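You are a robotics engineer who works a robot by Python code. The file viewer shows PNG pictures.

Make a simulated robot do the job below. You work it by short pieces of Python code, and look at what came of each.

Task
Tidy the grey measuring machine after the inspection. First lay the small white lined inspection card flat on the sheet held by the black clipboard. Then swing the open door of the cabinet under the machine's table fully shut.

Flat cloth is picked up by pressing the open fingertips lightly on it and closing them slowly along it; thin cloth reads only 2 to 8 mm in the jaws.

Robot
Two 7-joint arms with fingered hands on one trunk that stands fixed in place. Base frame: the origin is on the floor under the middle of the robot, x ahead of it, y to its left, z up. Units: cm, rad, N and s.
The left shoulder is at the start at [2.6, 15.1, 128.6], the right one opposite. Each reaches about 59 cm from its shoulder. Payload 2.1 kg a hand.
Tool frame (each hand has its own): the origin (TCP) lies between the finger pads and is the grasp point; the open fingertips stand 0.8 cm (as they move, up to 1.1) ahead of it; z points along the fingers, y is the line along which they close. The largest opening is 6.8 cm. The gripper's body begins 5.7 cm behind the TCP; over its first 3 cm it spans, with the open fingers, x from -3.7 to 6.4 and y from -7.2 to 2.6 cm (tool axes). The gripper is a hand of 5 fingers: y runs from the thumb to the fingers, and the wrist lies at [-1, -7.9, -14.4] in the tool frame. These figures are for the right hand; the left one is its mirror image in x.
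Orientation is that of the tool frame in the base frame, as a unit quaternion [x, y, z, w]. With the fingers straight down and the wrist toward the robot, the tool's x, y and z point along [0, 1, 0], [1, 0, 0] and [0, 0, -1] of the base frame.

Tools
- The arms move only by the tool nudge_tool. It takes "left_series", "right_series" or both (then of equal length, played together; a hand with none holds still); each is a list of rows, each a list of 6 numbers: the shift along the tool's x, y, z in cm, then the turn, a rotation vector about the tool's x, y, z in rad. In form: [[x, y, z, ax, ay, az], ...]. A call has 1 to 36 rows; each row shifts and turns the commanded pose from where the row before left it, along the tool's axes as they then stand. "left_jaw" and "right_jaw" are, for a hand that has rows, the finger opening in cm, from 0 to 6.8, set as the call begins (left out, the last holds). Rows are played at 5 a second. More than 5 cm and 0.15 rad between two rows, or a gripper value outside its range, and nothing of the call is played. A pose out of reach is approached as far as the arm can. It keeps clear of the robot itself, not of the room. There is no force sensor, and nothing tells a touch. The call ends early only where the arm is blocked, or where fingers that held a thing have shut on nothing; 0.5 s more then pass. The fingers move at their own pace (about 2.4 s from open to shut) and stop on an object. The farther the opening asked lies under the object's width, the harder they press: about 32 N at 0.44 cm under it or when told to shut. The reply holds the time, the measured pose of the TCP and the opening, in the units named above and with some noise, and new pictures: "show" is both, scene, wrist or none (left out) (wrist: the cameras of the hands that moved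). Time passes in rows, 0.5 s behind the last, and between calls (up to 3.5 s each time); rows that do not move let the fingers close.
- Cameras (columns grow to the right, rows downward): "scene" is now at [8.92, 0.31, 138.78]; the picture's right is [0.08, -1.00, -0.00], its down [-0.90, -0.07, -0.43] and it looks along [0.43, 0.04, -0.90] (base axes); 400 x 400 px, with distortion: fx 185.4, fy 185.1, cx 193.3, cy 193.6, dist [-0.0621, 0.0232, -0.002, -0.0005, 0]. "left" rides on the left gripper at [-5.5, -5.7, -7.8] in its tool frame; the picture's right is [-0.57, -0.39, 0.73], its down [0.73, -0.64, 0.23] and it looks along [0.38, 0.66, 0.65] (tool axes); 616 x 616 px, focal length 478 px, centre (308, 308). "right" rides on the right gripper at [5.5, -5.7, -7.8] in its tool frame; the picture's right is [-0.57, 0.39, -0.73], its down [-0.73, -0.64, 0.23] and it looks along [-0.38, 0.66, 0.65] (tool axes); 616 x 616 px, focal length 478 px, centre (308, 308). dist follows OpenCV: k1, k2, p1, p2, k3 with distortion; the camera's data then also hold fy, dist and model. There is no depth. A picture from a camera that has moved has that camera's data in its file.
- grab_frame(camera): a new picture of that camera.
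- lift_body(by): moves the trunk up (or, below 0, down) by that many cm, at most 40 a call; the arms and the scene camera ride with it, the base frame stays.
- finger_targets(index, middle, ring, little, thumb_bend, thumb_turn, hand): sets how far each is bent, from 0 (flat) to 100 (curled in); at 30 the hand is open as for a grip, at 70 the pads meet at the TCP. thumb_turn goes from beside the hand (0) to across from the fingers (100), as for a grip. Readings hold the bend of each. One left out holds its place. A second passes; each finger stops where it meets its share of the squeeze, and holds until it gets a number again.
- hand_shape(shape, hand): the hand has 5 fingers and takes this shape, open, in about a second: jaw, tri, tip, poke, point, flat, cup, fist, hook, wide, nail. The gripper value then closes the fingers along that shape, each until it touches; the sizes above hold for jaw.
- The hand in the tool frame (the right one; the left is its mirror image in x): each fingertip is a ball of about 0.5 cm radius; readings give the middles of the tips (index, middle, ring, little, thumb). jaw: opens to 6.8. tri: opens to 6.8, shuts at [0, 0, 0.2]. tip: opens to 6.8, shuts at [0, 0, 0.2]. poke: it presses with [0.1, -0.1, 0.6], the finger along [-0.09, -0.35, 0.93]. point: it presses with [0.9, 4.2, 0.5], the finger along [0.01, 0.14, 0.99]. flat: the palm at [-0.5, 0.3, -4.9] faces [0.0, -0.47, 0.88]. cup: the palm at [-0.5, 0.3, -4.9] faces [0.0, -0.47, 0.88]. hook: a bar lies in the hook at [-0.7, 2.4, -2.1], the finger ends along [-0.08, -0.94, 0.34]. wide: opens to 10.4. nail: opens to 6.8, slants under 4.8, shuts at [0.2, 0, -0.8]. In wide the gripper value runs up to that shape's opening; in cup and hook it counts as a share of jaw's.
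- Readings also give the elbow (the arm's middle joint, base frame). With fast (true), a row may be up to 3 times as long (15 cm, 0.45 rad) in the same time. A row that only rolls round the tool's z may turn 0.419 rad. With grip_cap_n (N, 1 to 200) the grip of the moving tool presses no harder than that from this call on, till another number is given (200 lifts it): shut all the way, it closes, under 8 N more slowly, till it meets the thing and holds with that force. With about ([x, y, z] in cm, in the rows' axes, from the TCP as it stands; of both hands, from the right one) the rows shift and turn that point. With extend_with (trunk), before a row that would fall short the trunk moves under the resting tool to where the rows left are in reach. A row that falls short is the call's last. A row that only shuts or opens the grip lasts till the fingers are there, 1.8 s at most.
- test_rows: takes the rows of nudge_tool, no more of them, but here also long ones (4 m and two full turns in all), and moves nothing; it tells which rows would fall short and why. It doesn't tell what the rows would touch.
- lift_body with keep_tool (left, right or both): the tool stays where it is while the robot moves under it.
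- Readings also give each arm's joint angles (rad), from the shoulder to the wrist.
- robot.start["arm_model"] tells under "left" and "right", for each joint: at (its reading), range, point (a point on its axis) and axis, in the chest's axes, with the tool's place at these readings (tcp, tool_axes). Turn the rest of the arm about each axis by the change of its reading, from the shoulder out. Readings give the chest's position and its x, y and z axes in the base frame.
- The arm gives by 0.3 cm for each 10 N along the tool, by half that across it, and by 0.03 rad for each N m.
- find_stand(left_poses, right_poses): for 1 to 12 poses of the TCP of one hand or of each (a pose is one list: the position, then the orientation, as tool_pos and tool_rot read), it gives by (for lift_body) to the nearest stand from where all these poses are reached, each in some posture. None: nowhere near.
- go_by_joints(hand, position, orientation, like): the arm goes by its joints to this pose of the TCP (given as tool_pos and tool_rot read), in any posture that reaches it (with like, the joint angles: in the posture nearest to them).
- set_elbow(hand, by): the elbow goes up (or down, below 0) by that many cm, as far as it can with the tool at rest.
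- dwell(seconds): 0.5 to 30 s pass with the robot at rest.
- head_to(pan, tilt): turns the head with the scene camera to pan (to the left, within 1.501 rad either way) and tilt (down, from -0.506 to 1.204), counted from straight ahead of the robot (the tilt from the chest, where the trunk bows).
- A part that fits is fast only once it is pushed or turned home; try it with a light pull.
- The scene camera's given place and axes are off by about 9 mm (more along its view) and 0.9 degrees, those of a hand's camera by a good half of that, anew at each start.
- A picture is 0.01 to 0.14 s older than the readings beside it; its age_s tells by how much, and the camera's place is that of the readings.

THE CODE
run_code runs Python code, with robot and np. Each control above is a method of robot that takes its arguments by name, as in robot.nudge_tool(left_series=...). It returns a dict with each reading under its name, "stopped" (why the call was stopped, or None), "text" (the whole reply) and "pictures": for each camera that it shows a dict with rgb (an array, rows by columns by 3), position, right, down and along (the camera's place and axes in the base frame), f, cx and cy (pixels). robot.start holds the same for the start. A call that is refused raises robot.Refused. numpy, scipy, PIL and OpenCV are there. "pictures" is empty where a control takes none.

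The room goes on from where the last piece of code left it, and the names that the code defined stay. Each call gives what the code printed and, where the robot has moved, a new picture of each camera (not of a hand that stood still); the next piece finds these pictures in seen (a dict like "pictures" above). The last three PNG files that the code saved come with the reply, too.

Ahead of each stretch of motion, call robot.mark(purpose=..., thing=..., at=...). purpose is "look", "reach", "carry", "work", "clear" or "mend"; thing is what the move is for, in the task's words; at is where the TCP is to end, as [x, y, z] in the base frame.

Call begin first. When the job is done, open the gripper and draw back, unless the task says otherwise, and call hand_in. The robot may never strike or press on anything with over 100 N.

Request:
begin()

```text
The code runs in /workdir/runs/start0.
time: 0.0
left_tool_pos: [33.68, 0.98, 112.07]
left_tool_rot: [0.707, 0.707, 0.0, -0.002]
left_gripper_width: 6.79
left_shape: jaw
left_bend: [30.0, 30.0, 30.0, 30.0, 30.0, 97.0]
left_fingertips: [[-0.46, 3.77, 0.25], [0.63, 3.82, 0.25], [1.84, 3.92, 0.03], [2.79, 3.72, -1.32], [0.01, -3.91, 0.09]]
left_joint angles: [0.714, 0.086, -0.714, 2.044, 0.099, -2.016, 0.757]
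left_elbow: [17.98, 15.43, 112.83]
right_tool_pos: [24.78, -30.27, 111.73]
right_tool_rot: [0.708, 0.707, -0.001, -0.001]
right_gripper_width: 6.8
right_shape: jaw
right_bend: [30.0, 30.0, 30.0, 30.0, 30.0, 97.0]
right_fingertips: [[0.51, 3.84, 0.19], [-0.67, 3.87, 0.38], [-1.78, 3.97, 0.07], [-2.83, 3.71, -1.19], [0.03, -4.0, 0.02]]
right_joint angles: [-0.607, 0.991, 0.841, 2.328, 1.112, -1.34, 0.288]
right_elbow: [-2.37, -34.33, 118.98]
trunk travel left (down, up): [-52.5, 37.9]
chest position: [0.95, -0.29, 128.52]
chest axes: [[0.9996, 0.0001, -0.0297], [0.0, 1.0, 0.0018], [0.0297, -0.0018, 0.9996]]
head pan, tilt: [0.084, 1.119]
at 0 s; pictures: scene, right, left
```

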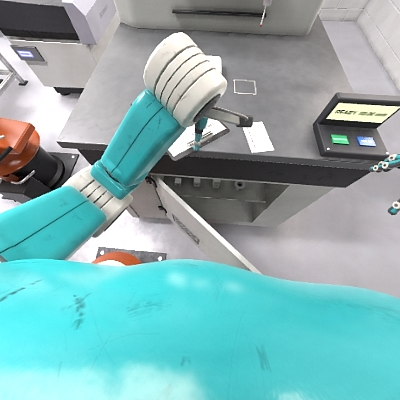

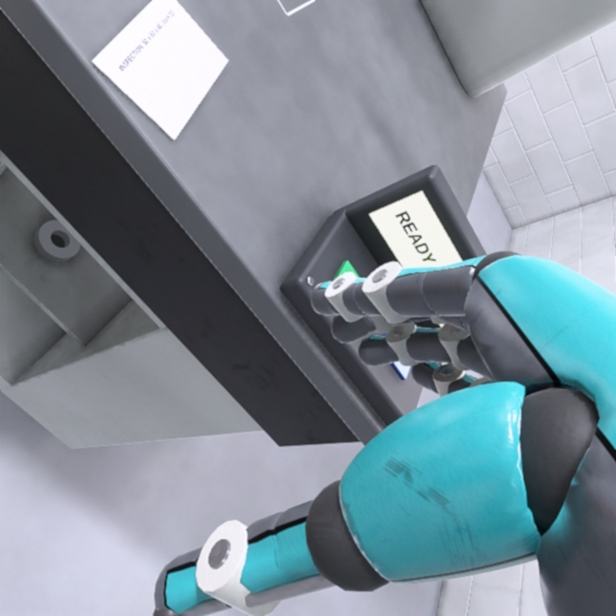

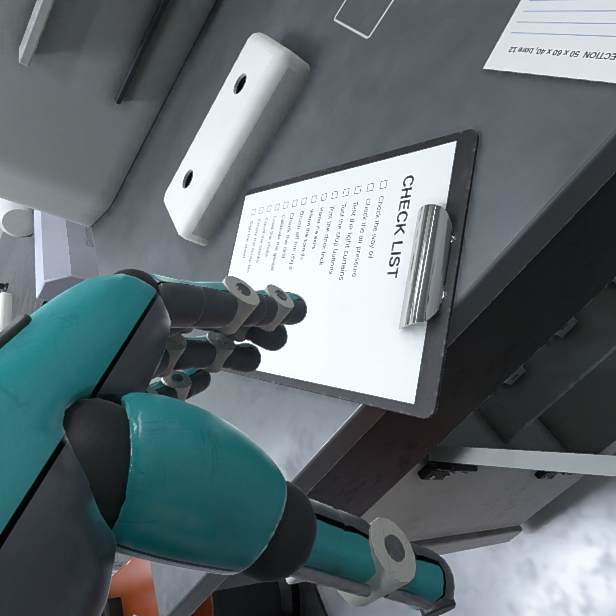

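```python
from PIL import Image
import cv2, os
s=robot.start
print(s.keys())
for k,v in s.items():
    if k not in('pictures','text'): print(k,v)
for k,p in s['pictures'].items():
    print(k,{a:b for a,b in p.items() if a!='rgb'})
    Image.fromarray(p['rgb']).resize((1232,1232),Image.LANCZOS).save(f's_{k}.png')
print(os.listdir('.'))
```

```text
dict_keys(['stopped', 'text', 'time', 'left_tool_pos', 'left_tool_rot', 'left_gripper_width', 'left_shape', 'left_bend', 'left_fingertips', 'left_joint angles', 'left_elbow', 'right_tool_pos', 'right_tool_rot', 'right_gripper_width', 'right_shape', 'right_bend', 'right_fingertips', 'right_joint angles', 'right_elbow', 'trunk travel left (down, up)', 'chest position', 'chest axes', 'head pan, tilt', 'pictures', 'arm_model'])
stopped None
time 0.0
left_tool_pos [33.68, 0.98, 112.07]
left_tool_rot [0.707, 0.707, 0.0, -0.002]
left_gripper_width 6.79
left_shape jaw
left_bend [30.0, 30.0, 30.0, 30.0, 30.0, 97.0]
left_fingertips [[-0.46, 3.77, 0.25], [0.63, 3.82, 0.25], [1.84, 3.92, 0.03], [2.79, 3.72, -1.32], [0.01, -3.91, 0.09]]
left_joint angles [0.714, 0.086, -0.714, 2.044, 0.099, -2.016, 0.757]
left_elbow [17.98, 15.43, 112.83]
right_tool_pos [24.78, -30.27, 111.73]
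right_tool_rot [0.708, 0.707, -0.001, -0.001]
right_gripper_width 6.8
right_shape jaw
right_bend [30.0, 30.0, 30.0, 30.0, 30.0, 97.0]
right_fingertips [[0.51, 3.84, 0.19], [-0.67, 3.87, 0.38], [-1.78, 3.97, 0.07], [-2.83, 3.71, -1.19], [0.03, -4.0, 0.02]]
right_joint angles [-0.607, 0.991, 0.841, 2.328, 1.112, -1.34, 0.288]
right_elbow [-2.37, -34.33, 118.98]
trunk travel left (down, up) [-52.5, 37.9]
chest position [0.95, -0.29, 128.52]
chest axes [[0.9996, 0.0001, -0.0297], [0.0, 1.0, 0.0018], [0.0297, -0.0018, 0.9996]]
head pan, tilt [0.084, 1.119]
arm_model {'left': {'at': [0.71384, 0.08465, -0.71384, 2.04378, 0.10001, -2.01638, 0.75712], 'range': [[-1.15192, 2.96706], [-0.40143, 2.56563], [-2.56563, 2.56563], [0.03491, 2.51327], [-2.86234, 2.86234], [-2.00713, 2.00713], [-3.00197, 3.00197]], 'point': [[1.66, 9.39, 0.0], [1.66, 15.31, -0.01], [5.95, 15.86, -4.93], [17.49, 15.48, -15.27], [21.22, 10.92, -11.61], [24.54, 2.45, -1.35], [27.98, 2.44, -5.64]], 'axis': [[-0.0001, -1.0, 0.0018], [0.7541, 0.0011, 0.6568], [-0.6545, -0.0832, 0.7515], [-0.4517, -0.754, -0.4769], [-0.2416, 0.618, -0.7482], [-0.5352, -0.728, -0.4285], [-0.6262, 0.0016, 0.7796]], 'slides': [False, False, False, False, False, False, False], 'tcp': [32.9, 1.43, -15.48], 'tool_axes': [[-0.0003, 1.0, -0.0023], [0.9995, 0.0004, 0.0309], [0.0309, -0.0023, -0.9995]]}, 'right': {'at': [-0.60807, 0.991, 0.84177, 2.32809, 1.11177, -1.34111, 0.2878], 'range': [[-1.15192, 2.96706], [-0.40143, 2.56563], [-2.56563, 2.56563], [0.03491, 2.51327], [-2.86234, 2.86234], [-2.00713, 2.00713], [-3.00197, 3.00197]], 'point': [[1.66, -8.94, 0.03], [1.66, -14.86, 0.04], [-0.39, -20.35, -2.9], [-2.87, -34.18, -9.42], [3.75, -34.64, -7.39], [15.68, -30.83, -1.83], [19.12, -30.84, -6.11]], 'axis': [[-0.0001, -1.0, 0.0018],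 [-0.8223, 0.001, 0.5691], [-0.3118, -0.8373, -0.4491], [-0.2961, -0.3635, 0.8833], [0.8703, 0.2784, 0.4063], [0.2216, -0.9581, 0.1817], [0.6264, -0.0029, -0.7795]], 'slides': [False, False, False, False, False, False, False], 'tcp': [24.04, -29.89, -15.96], 'tool_axes': [[-0.0004, 1.0, -0.0041], [0.9995, 0.0005, 0.0312], [0.0312, -0.004, -0.9995]]}}
scene {'position': array([  8.92,   0.31, 138.78]), 'right': array([ 0.0829, -0.9966, -0.002 ]), 'down': array([-0.8977, -0.0738, -0.4344]), 'along': array([ 0.4328,  0.0378, -0.9007]), 'f': 185.4, 'cx': 193.3, 'cy': 193.6, 'fy': 185.1, 'dist': array([-0.0621,  0.0232, -0.002 , -0.0005,  0.    ]), 'model': 'radial', 'age_s': 0.081}
right {'position': array([ 19.08, -24.62, 119.46]), 'right': array([ 0.388 , -0.5659,  0.7274]), 'down': array([-0.6397, -0.7336, -0.2294]), 'along': array([ 0.6635, -0.3763, -0.6466]), 'f': 477.8, 'cx': 308.0, 'cy': 308.0, 'age_s': 0.07}
left {'position': array([ 28.05,  -4.55, 119.89]), 'right': array([-0.3876, -0.5637, -0.7294]), 'down': array([-0.6406,  0.7337, -0.2266]), 'along': array([ 0.6629,  0.3794, -0.6454]), 'f': 477.8, 'cx': 308.0, 'cy': 308.0, 'age_s': 0.071}
['now.json', '.link', 's_left.png', '.new', '.mark', '.shown', 's_scene.png', 'printed.txt', 'pics', 's_right.png']
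at 0 s; pictures: s_scene.png, s_right.png, s_left.png
```

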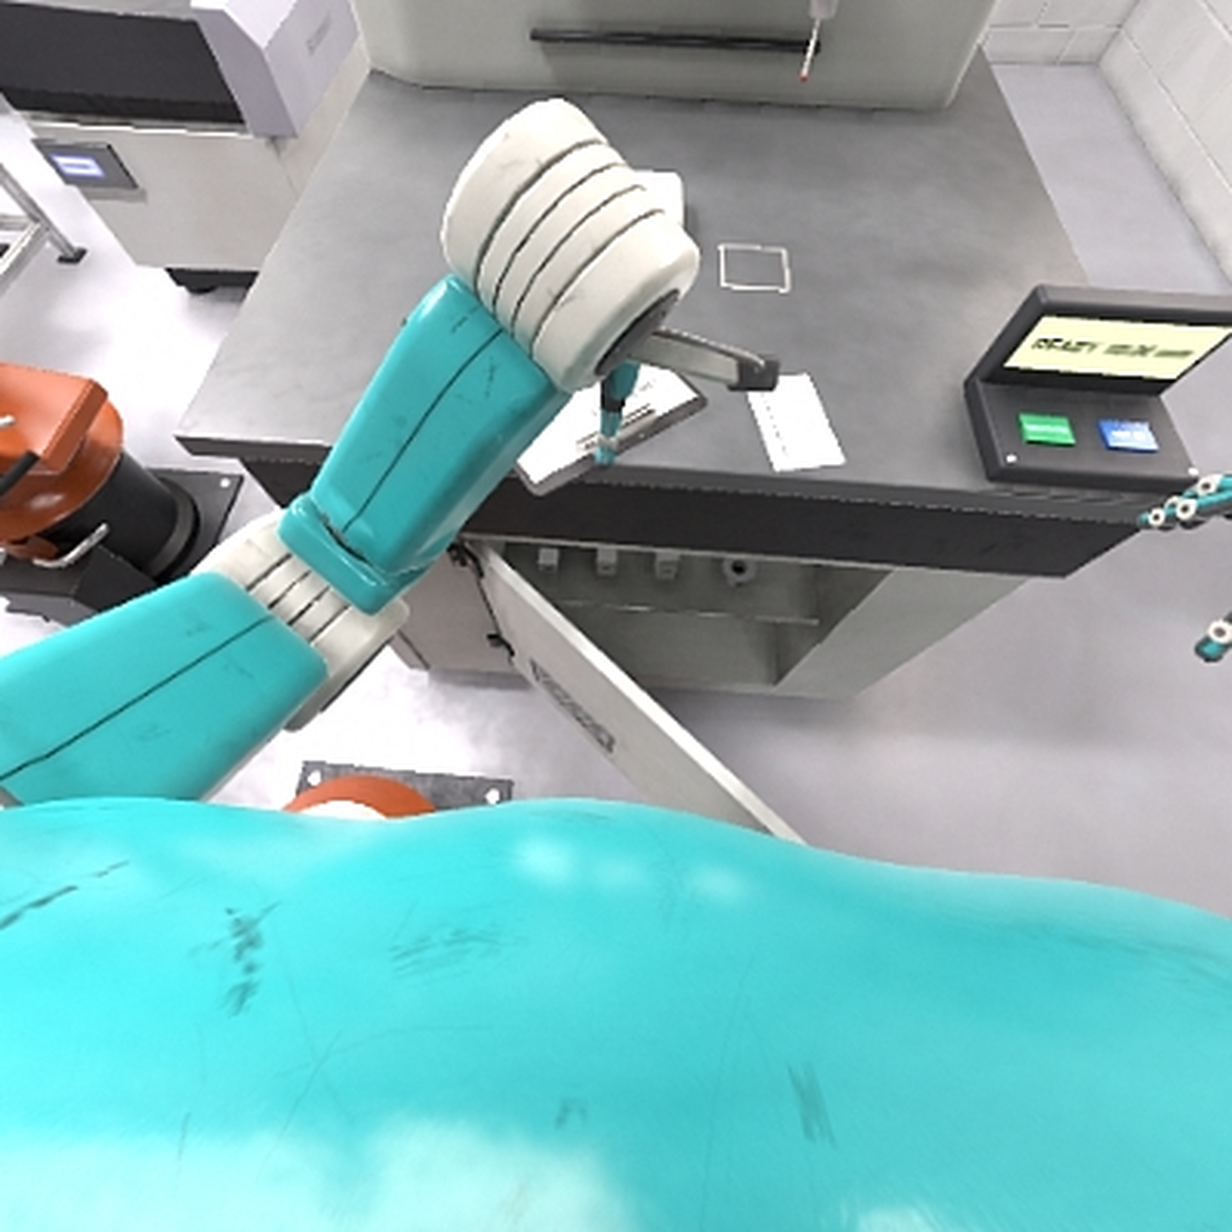

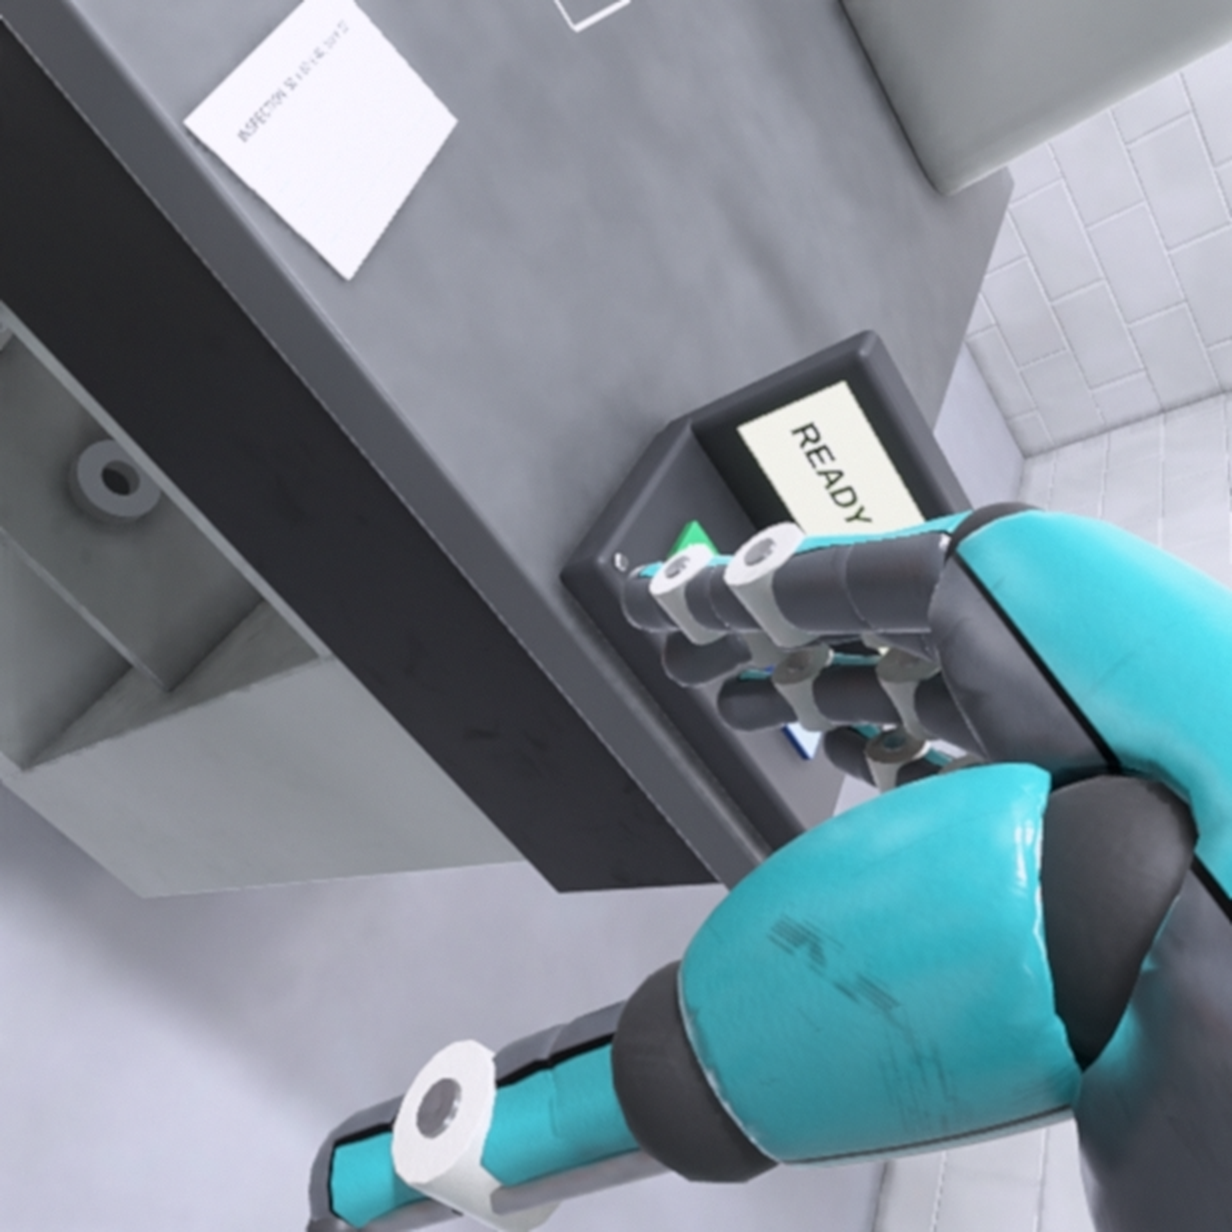

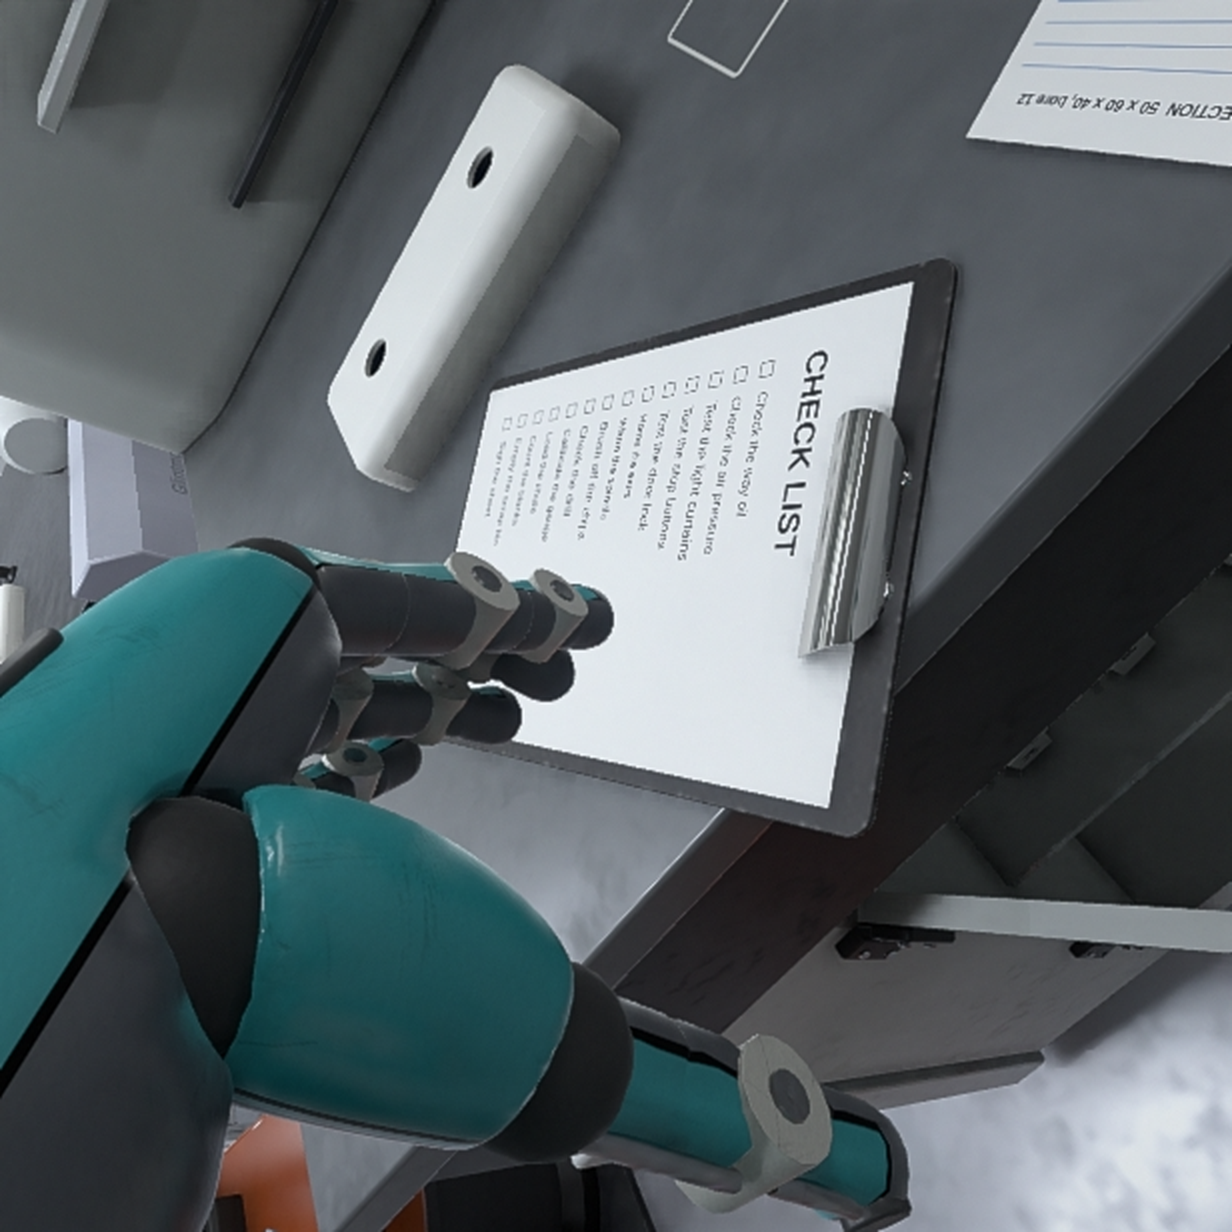

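```python
from scipy.spatial.transform import Rotation as R
np.set_printoptions(precision=3,suppress=True)
def ray(p,u,v):
    if 'dist' in p:
        K=np.array([[p['f'],0,p['cx']],[0,p.get('fy',p['f']),p['cy']],[0,0,1]])
        x,y=cv2.undistortPoints(np.array([[[u,v]]],float),K,np.array(p['dist'],float))[0,0]
    else:
        x,y=(u-p['cx'])/p['f'],(v-p['cy'])/p['f']
    d=x*np.array(p['right'])+y*np.array(p['down'])+np.array(p['along'])
    return np.array(p['position'],float),d/np.linalg.norm(d)
def onz(p,u,v,z):
    o,d=ray(p,u,v); return o+d*(z-o[2])/d[2]
def proj(p,X):
    X=np.atleast_2d(np.array(X,float))-p['position']
    c=np.stack([X@p['right'],X@p['down'],X@p['along']],1)
    K=np.array([[p['f'],0,p['cx']],[0,p.get('fy',p['f']),p['cy']],[0,0,1]])
    return cv2.projectPoints(c,np.zeros(3),np.zeros(3),K,np.array(p.get('dist',np.zeros(5)),float))[0][:,0]
def tri(*obs):
    A=np.zeros((3,3));b=np.zeros(3);rs=[]
    for p,u,v in obs:
        o,d=ray(p,u,v);M=np.eye(3)-np.outer(d,d);A+=M;b+=M@o;rs.append((o,M))
    X=np.linalg.solve(A,b)
    return X,[round(float(np.linalg.norm(M@(X-o))),2) for o,M in rs]
def crop(p,x0,y0,x1,y1,name,sc=None,gamma=1.0):
    im=p['rgb'][y0:y1,x0:x1]
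    if gamma!=1: im=(255*(im/255.)**gamma).astype(np.uint8)
    if sc is None: sc=max(1,int(1200/max(x1-x0,y1-y0)))
    im=cv2.resize(im,None,fx=sc,fy=sc,interpolation=cv2.INTER_CUBIC)
    st=10 if max(x1-x0,y1-y0)<=200 else 25
    for x in range((x0//st+1)*st,x1,st):
        X=int((x-x0+.5)*sc); cv2.line(im,(X,0),(X,8),(255,0,0),1); cv2.putText(im,str(x),(X-12,20),0,0.4,(255,0,0),1)
    for y in range((y0//st+1)*st,y1,st):
        Y=int((y-y0+.5)*sc); cv2.line(im,(0,Y),(8,Y),(255,0,0),1); cv2.putText(im,str(y),(10,Y+4),0,0.4,(255,0,0),1)
    Image.fromarray(im).save(name); print(name,'scale',sc,'origin',x0,y0)
S0,L0,R0=[s['pictures'][k] for k in('scene','left','right')]
crop(S0,150,70,290,170,'a.png')
crop(R0,70,0,330,160,'b.png')
crop(L0,320,0,616,160,'c.png')
```

```text
a.png scale 8 origin 150 70
b.png scale 4 origin 70 0
c.png scale 4 origin 320 0
at 0 s; pictures: a.png, b.png, c.png
```

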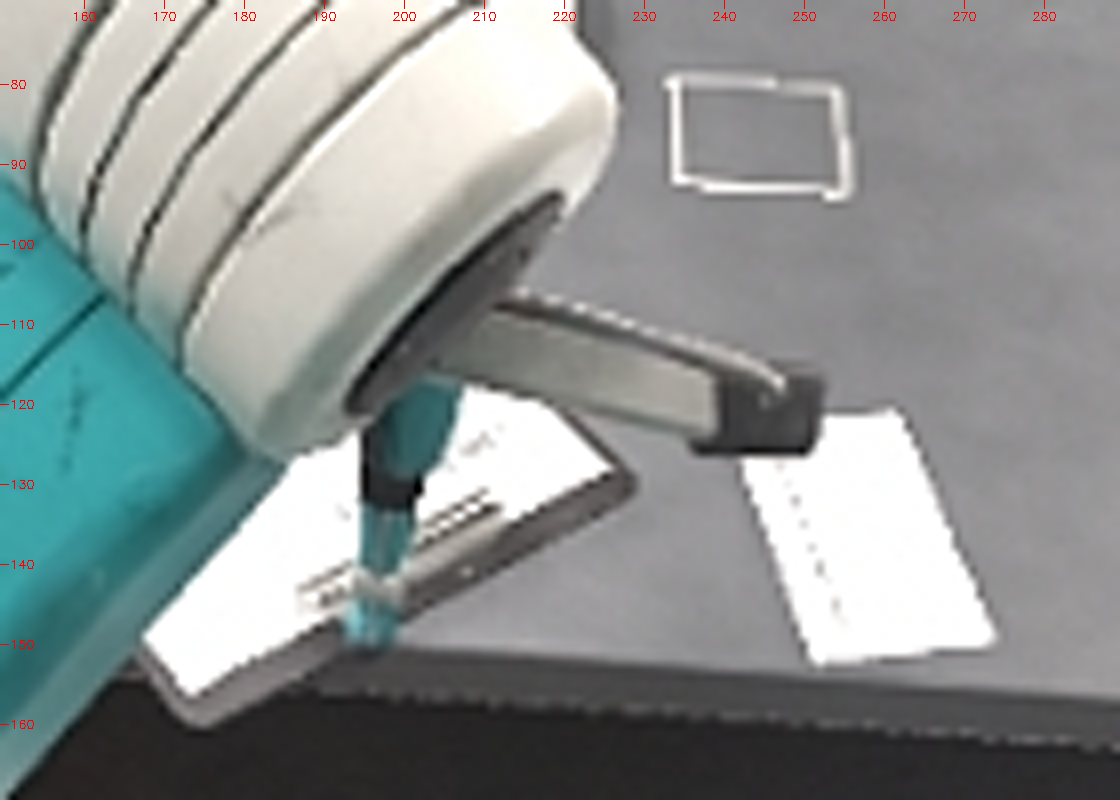

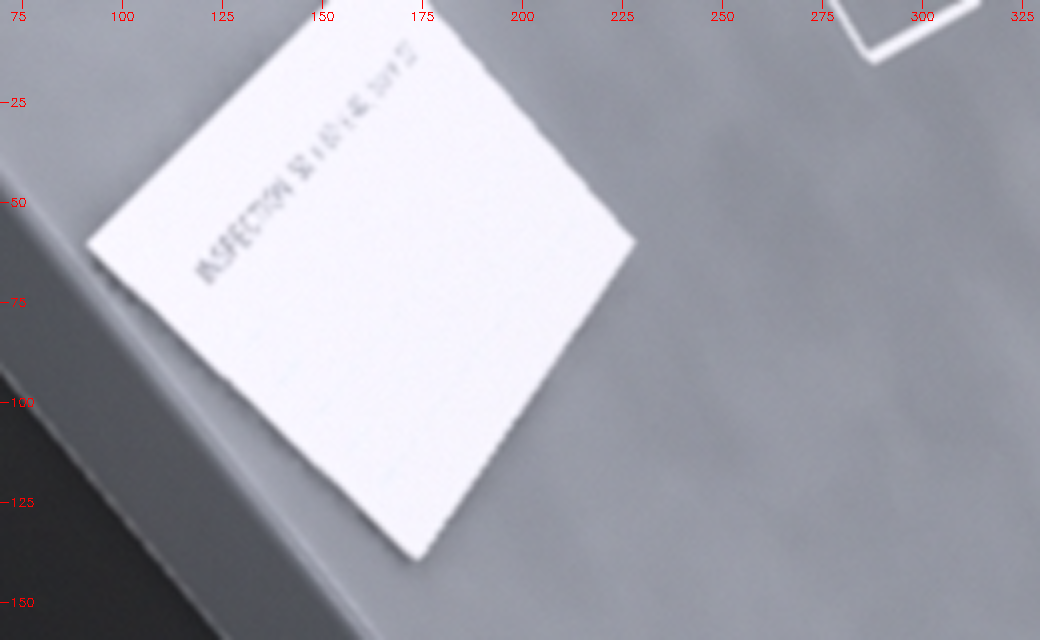

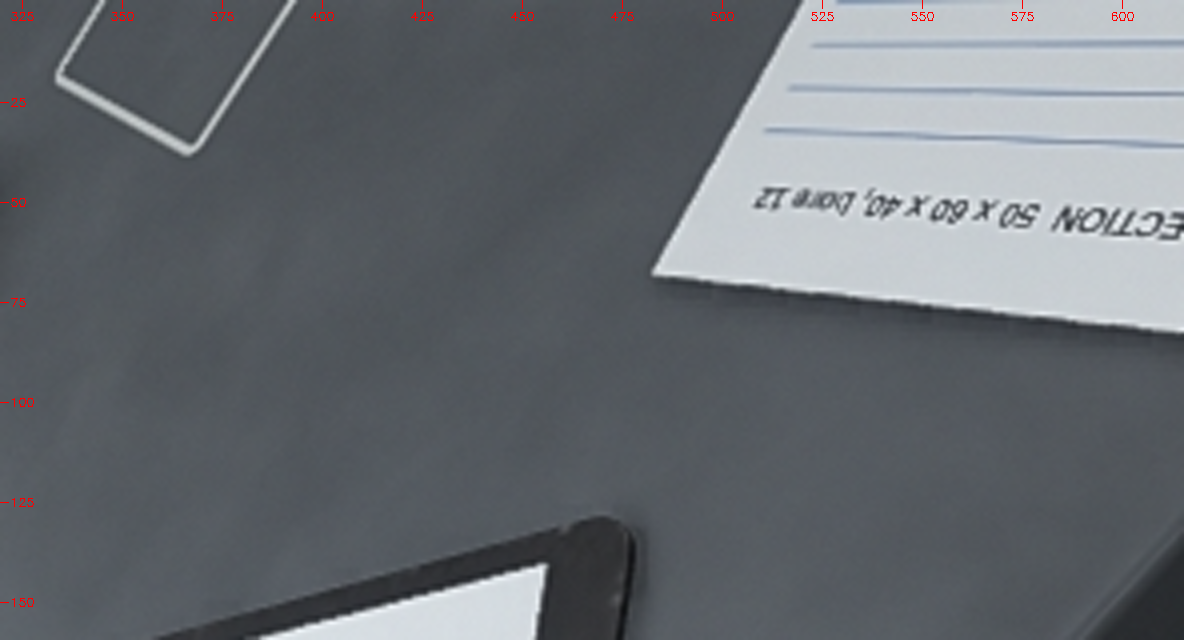

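```python
def sp(x,y): return (S0,150+x/8-.5,70+y/8-.5)
def rp(x,y): return (R0,70+x/4-.5,y/4-.5)
def lp(x,y): return (L0,320+x/4-.5,y/4-.5)
print('card NL',tri(sp(812,665),rp(86,244)))
print('card NR',tri(sp(999,644),rp(417,563)))
print('card FR',tri(sp(897,408),rp(637,241)))
print('sq NR',tri(sp(846,193),rp(873,59)))
print('sq NL',tri(sp(679,183),lp(190,152)))
print('sq FL',tri(sp(674,80),lp(60,77)))
print('sheet NR',tri(sp(615,469),lp(548,563)))
print('sheet NL',tri(sp(190,699),(L0,414.3,403.5)))
for z in (93,94,95,96,97):
    print(z)
    for n,o in [('NL',rp(86,244)),('NR',rp(417,563)),('FR',rp(637,241)),('FL',lp(652,274)),('NLs',sp(812,665)),('NRs',sp(999,644)),('FRs',sp(897,408))]:
        print('  ',n,onz(*o,z))
```

```text
card NL (array([ 48.766, -15.402,  89.197]), [0.6, 0.6])
card NR (array([ 50.201, -23.167,  89.592]), [0.66, 0.66])
card FR (array([ 64.133, -20.125,  89.015]), [0.77, 0.77])
sq NR (array([ 80.338, -19.084,  88.54 ]), [0.64, 0.64])
sq NL (array([ 92.86 , -12.073,  80.073]), [0.65, 0.65])
sq FL (array([103.777, -12.103,  79.813]), [0.56, 0.56])
sheet NR (array([ 45.702,  -5.509, 102.348]), [0.54, 0.54])
sheet NL (array([43.728,  9.416, 90.991]), [0.51, 0.51])
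93
   NL [ 44.323 -16.581  93.   ]
   NR [ 45.836 -23.237  93.   ]
   FR [ 57.113 -20.589  93.   ]
   FL [ 56.461 -11.122  93.   ]
   NLs [ 46.414 -14.401  93.   ]
   NRs [ 48.128 -21.868  93.   ]
   FRs [ 60.732 -18.933  93.   ]
94
   NL [ 43.369 -16.885  94.   ]
   NR [ 44.825 -23.289  94.   ]
   FR [ 55.676 -20.742  94.   ]
   FL [ 55.405 -10.877  94.   ]
   NLs [ 45.595 -14.08   94.   ]
   NRs [ 47.272 -21.384  94.   ]
   FRs [ 59.6   -18.513  94.   ]
95
   NL [ 42.415 -17.189  95.   ]
   NR [ 43.814 -23.342  95.   ]
   FR [ 54.238 -20.894  95.   ]
   FL [ 54.348 -10.633  95.   ]
   NLs [ 44.776 -13.758  95.   ]
   NRs [ 46.416 -20.899  95.   ]
   FRs [ 58.468 -18.093  95.   ]
96
   NL [ 41.461 -17.492  96.   ]
   NR [ 42.803 -23.394  96.   ]
   FR [ 52.801 -21.046  96.   ]
   FL [ 53.292 -10.388  96.   ]
   NLs [ 43.957 -13.437  96.   ]
   NRs [ 45.559 -20.415  96.   ]
   FRs [ 57.336 -17.672  96.   ]
97
   NL [ 40.507 -17.796  97.   ]
   NR [ 41.792 -23.446  97.   ]
   FR [ 51.364 -21.199  97.   ]
   FL [ 52.235 -10.144  97.   ]
   NLs [ 43.138 -13.116  97.   ]
   NRs [ 44.703 -19.93   97.   ]
   FRs [ 56.205 -17.252  97.   ]
at 0 s; pictures: none, as the robot has not moved
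```

```python
def topview(p,z,x0=35,x1=95,y0=-40,y1=35,sc=10):
    xs=np.arange(x1,x0,-1/sc); ys=np.arange(y1,y0,-1/sc)
    X,Y=np.meshgrid(xs,ys,indexing='ij')
    P=np.stack([X.ravel(),Y.ravel(),np.full(X.size,z)],1)
    Q=P-p['position']; c=np.stack([Q@p['right'],Q@p['down'],Q@p['along']],1)
    x=c[:,0]/c[:,2];y=c[:,1]/c[:,2]
    if 'dist' in p:
        k1,k2,p1,p2,k3=p['dist'];r2=x*x+y*y;g=1+k1*r2+k2*r2*r2
        x,y=x*g+2*p1*x*y+p2*(r2+2*x*x),y*g+p1*(r2+2*y*y)+2*p2*x*y
    u=x*p['f']+p['cx'];v=y*p.get('fy',p['f'])+p['cy']
    u[c[:,2]<1]=-10
    im=cv2.remap(p['rgb'],u.reshape(X.shape).astype(np.float32),v.reshape(X.shape).astype(np.float32),cv2.INTER_CUBIC)
    st=5
    ov=im.copy()
    for x in range(int(np.ceil(x0/st))*st,int(x1),st):
        r=int(round((x1-x)*sc)); cv2.line(ov,(0,r),(im.shape[1],r),(255,0,0),1)
    for y in range(int(np.ceil(y0/st))*st,int(y1),st):
        c_=int(round((y1-y)*sc)); cv2.line(ov,(c_,0),(c_,im.shape[0]),(255,0,0),1)
    im=cv2.addWeighted(im,.7,ov,.3,0)
    for x in range(int(np.ceil(x0/st))*st,int(x1),st):
        cv2.putText(im,str(x),(2,int((x1-x)*sc)-2),0,.4,(255,255,0),1)
    for y in range(int(np.ceil(y0/st))*st,int(y1),st):
        cv2.putText(im,str(y),(int((y1-y)*sc)+2,12),0,.4,(255,255,0),1)
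    return im
for n,p in (('a',S0),('b',R0),('c',L0)):
    Image.fromarray(topview(p,90,sc=14)).save(n+'.png')
```

```text
at 0 s; pictures: a.png, b.png, c.png
```

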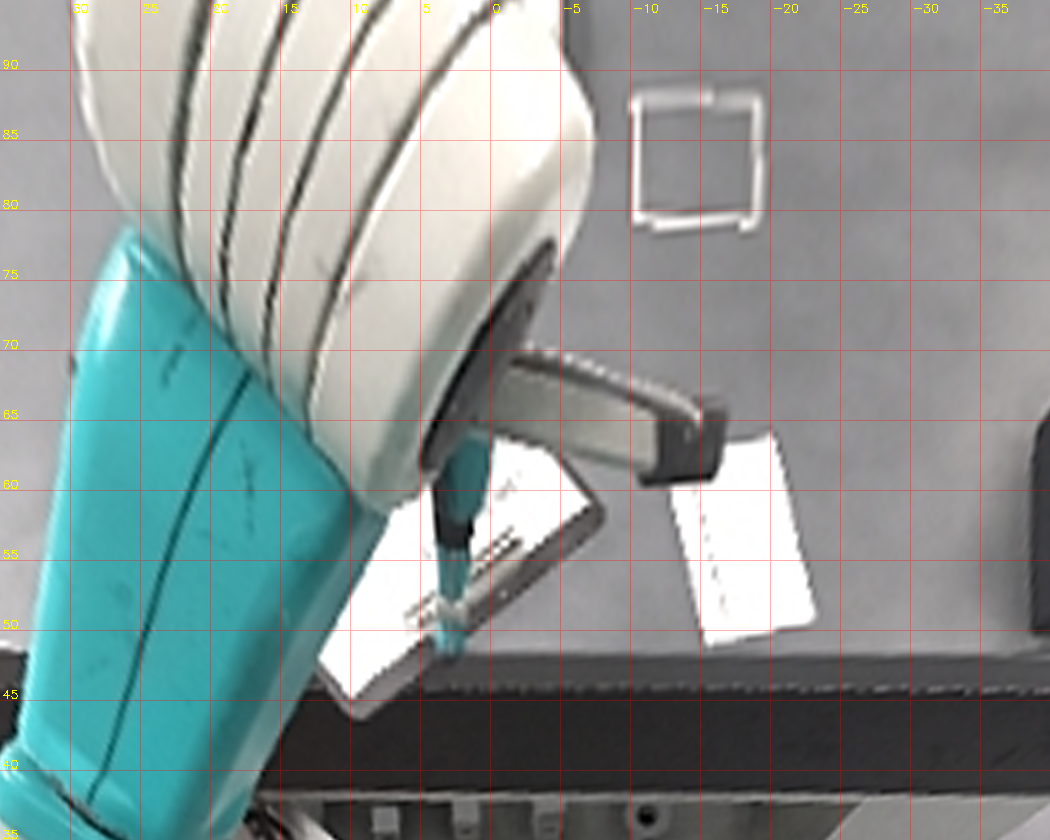

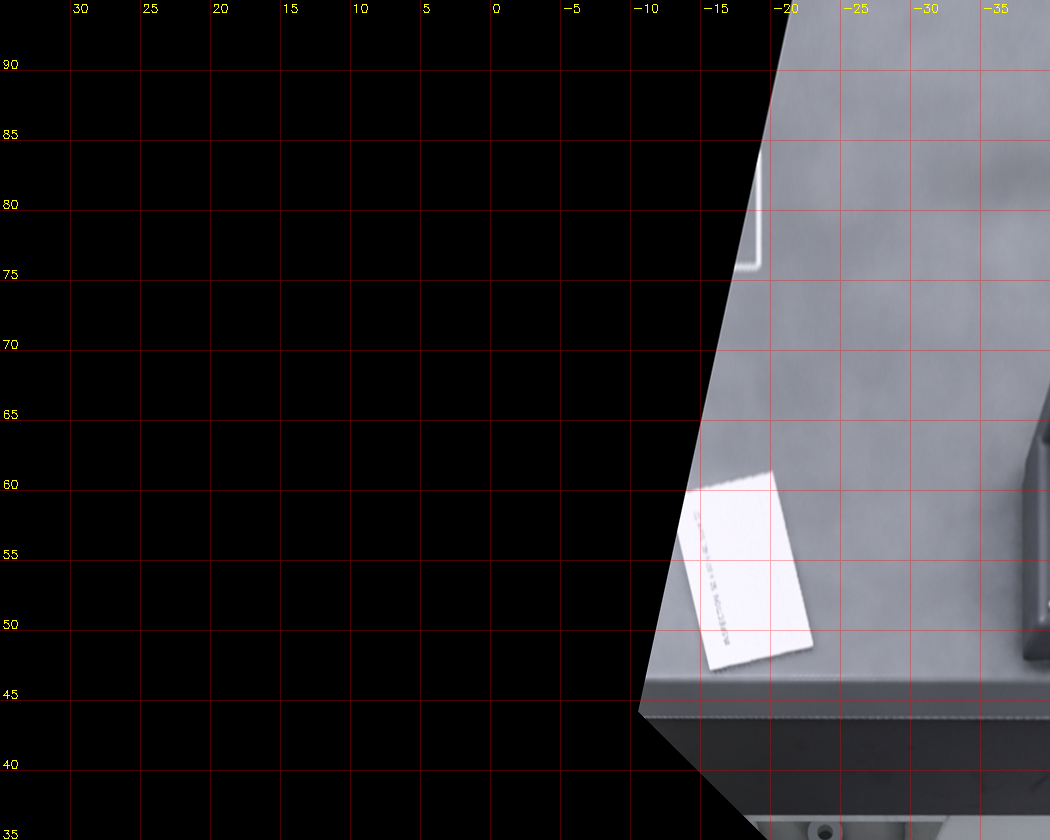

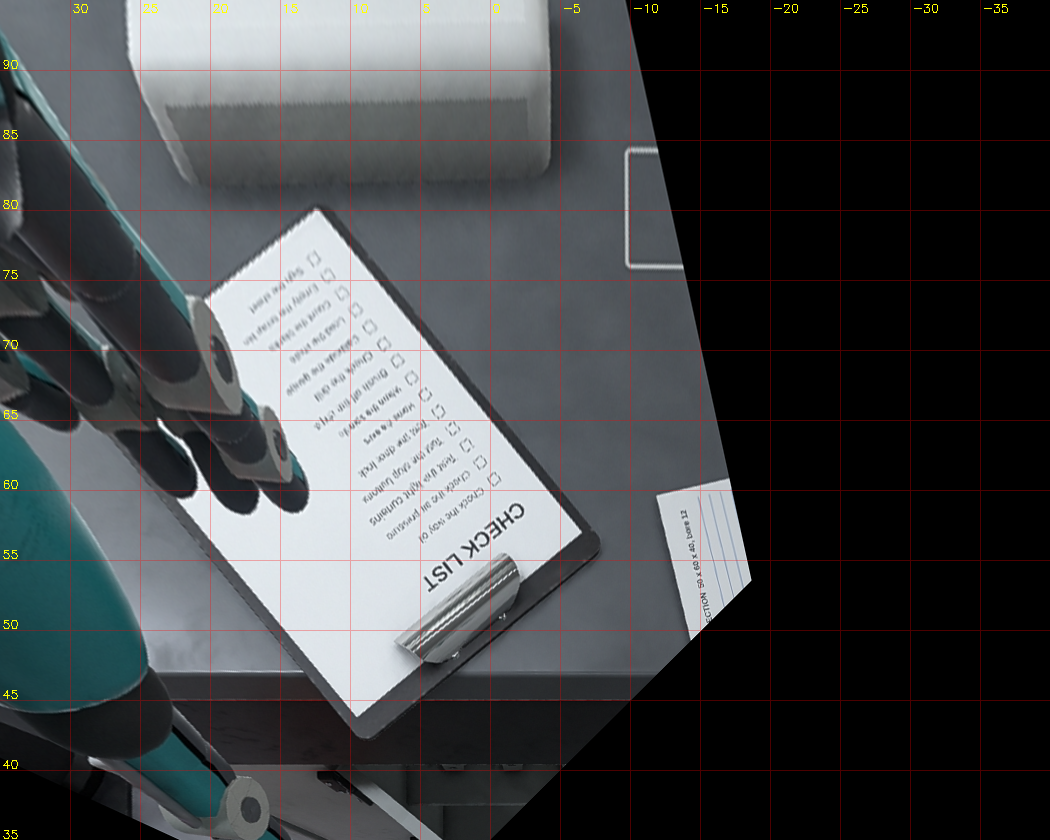

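```python
AM=s['arm_model']
def fk(hand,q,full=False):
    m=AM[hand]; T=np.eye(4); pts=[]
    for i in range(7):
        a=np.array(m['axis'][i]);a=a/np.linalg.norm(a);p=np.array(m['point'][i])
        pts.append((T@np.r_[p,1])[:3])
        Ri=R.from_rotvec(a*(q[i]-m['at'][i])).as_matrix()
        Ti=np.eye(4);Ti[:3,:3]=Ri;Ti[:3,3]=p-Ri@p
        T=T@Ti
    P=(T@np.r_[m['tcp'],1])[:3]; Rm=T[:3,:3]@np.array(m['tool_axes']).T
    return (P,Rm,pts) if full else (P,Rm)
def ori(z,y):
    z=np.array(z,float);z/=np.linalg.norm(z);y=np.array(y,float);y-=z*(y@z);y/=np.linalg.norm(y)
    return R.from_matrix(np.stack([np.cross(y,z),y,z],1))
def pose(p,r): return [float(a) for a in p]+[float(a) for a in r.as_quat()]
d2r=np.pi/180
import time
for name,r in [('down',ori([0,0,-1],[1,0,0])),('45',ori([1,0,-1],[1,0,1])),('horiz',ori([1,0,0],[0,0,1])),('palmup',ori([1,0,-.2],[0,0,-1]))]:
    for x,y in ((44,-19),(50,-19),(55,-18),(55,0),(60,0),(65,0)):
        try:
            o=robot.find_stand(right_poses=[pose([x,y,91],r)])
            print(name,x,y,{k:v for k,v in o.items() if k not in('pictures','stopped')})
        except Exception as e: print(name,x,y,'ERR',e)
```

```text
down 44 -19 {'text': 'by: -20.0', 'by': -20.0}
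down 50 -19 {'text': 'by: -30.0', 'by': -30.0}
down 55 -18 {'text': 'by: None', 'by': None}
down 55 0 {'text': 'by: None', 'by': None}
down 60 0 {'text': 'by: None', 'by': None}
down 65 0 {'text': 'by: None', 'by': None}
45 44 -19 {'text': 'by: -20.0', 'by': -20.0}
45 50 -19 {'text': 'by: -20.0', 'by': -20.0}
45 55 -18 {'text': 'by: -30.0', 'by': -30.0}
45 55 0 {'text': 'by: -40.0', 'by': -40.0}
45 60 0 {'text': 'by: None', 'by': None}
45 65 0 {'text': 'by: None', 'by': None}
horiz 44 -19 {'text': 'by: -30.0', 'by': -30.0}
horiz 50 -19 {'text': 'by: -40.0', 'by': -40.0}
horiz 55 -18 {'text': 'by: -50.0', 'by': -50.0}
horiz 55 0 {'text': 'by: -50.0', 'by': -50.0}
horiz 60 0 {'text': 'by: -50.0', 'by': -50.0}
horiz 65 0 {'text': 'by: None', 'by': None}
palmup 44 -19 {'text': 'by: -10.0', 'by': -10.0}
palmup 50 -19 {'text': 'by: -20.0', 'by': -20.0}
palmup 55 -18 {'text': 'by: -30.0', 'by': -30.0}
palmup 55 0 {'text': 'by: None', 'by': None}
palmup 60 0 {'text': 'by: None', 'by': None}
palmup 65 0 {'text': 'by: None', 'by': None}
at 0 s; pictures: scene
```

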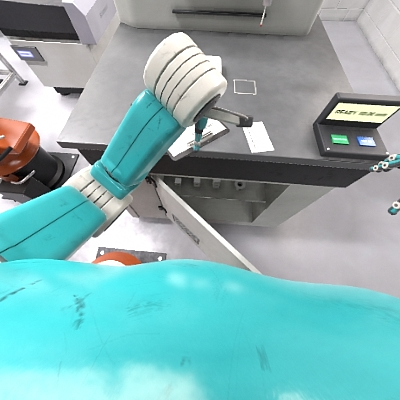

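```python
W=np.array([-1,-7.9,-14.4])
r=ori([np.cos(30*d2r),0,-np.sin(30*d2r)],[0,0,1])
t=time.time()
for wz in (50,60,70,80,90,100,110,120):
    row=[]
    for wx in range(30,62,2):
        p=np.array([wx,-15.1,wz])-r.apply(W)
        o=robot.find_stand(right_poses=[pose(p,r)])
        row.append(o['by'])
        if o['by'] is None and wx>44: break
    print(wz,[(30+2*i,b) for i,b in enumerate(row)],round(time.time()-t,1))
```

```text
50 [(30, -50.0), (32, -50.0), (34, -50.0), (36, -50.0), (38, None), (40, None), (42, None), (44, None), (46, None)] 0.5
60 [(30, -50.0), (32, -50.0), (34, -50.0), (36, -50.0), (38, -50.0), (40, -50.0), (42, -50.0), (44, -50.0), (46, None)] 0.9
70 [(30, -40.0), (32, -40.0), (34, -40.0), (36, -50.0), (38, -50.0), (40, -50.0), (42, -50.0), (44, -50.0), (46, -50.0), (48, -50.0), (50, None)] 1.5
80 [(30, -30.0), (32, -30.0), (34, -30.0), (36, -40.0), (38, -40.0), (40, -40.0), (42, -50.0), (44, -50.0), (46, -50.0), (48, -50.0), (50, None)] 2.2
90 [(30, -20.0), (32, -20.0), (34, -30.0), (36, -30.0), (38, -30.0), (40, -40.0), (42, -40.0), (44, -40.0), (46, -40.0), (48, None)] 2.8
100 [(30, -10.0), (32, -20.0), (34, -20.0), (36, -20.0), (38, -30.0), (40, -30.0), (42, -30.0), (44, -30.0), (46, None)] 3.5
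110 [(30, 0.0), (32, -10.0), (34, -10.0), (36, -10.0), (38, -20.0), (40, -20.0), (42, -20.0), (44, -20.0), (46, None)] 4.0
120 [(30, 0.0), (32, 0.0), (34, 0.0), (36, -10.0), (38, -10.0), (40, -10.0), (42, -10.0), (44, None), (46, None)] 4.4
at 0 s; pictures: scene
```

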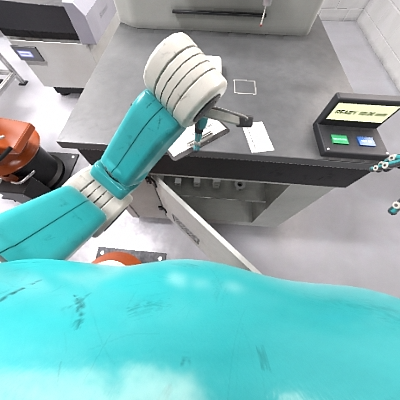

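```python
crop(S0,120,160,300,290,'a.png',sc=7,gamma=.8)
crop(R0,0,130,380,470,'b.png',sc=3,gamma=.7)
crop(L0,340,280,616,616,'c.png',sc=4,gamma=.6)
```

```text
a.png scale 7 origin 120 160
b.png scale 3 origin 0 130
c.png scale 4 origin 340 280
at 0 s; pictures: a.png, b.png, c.png
```

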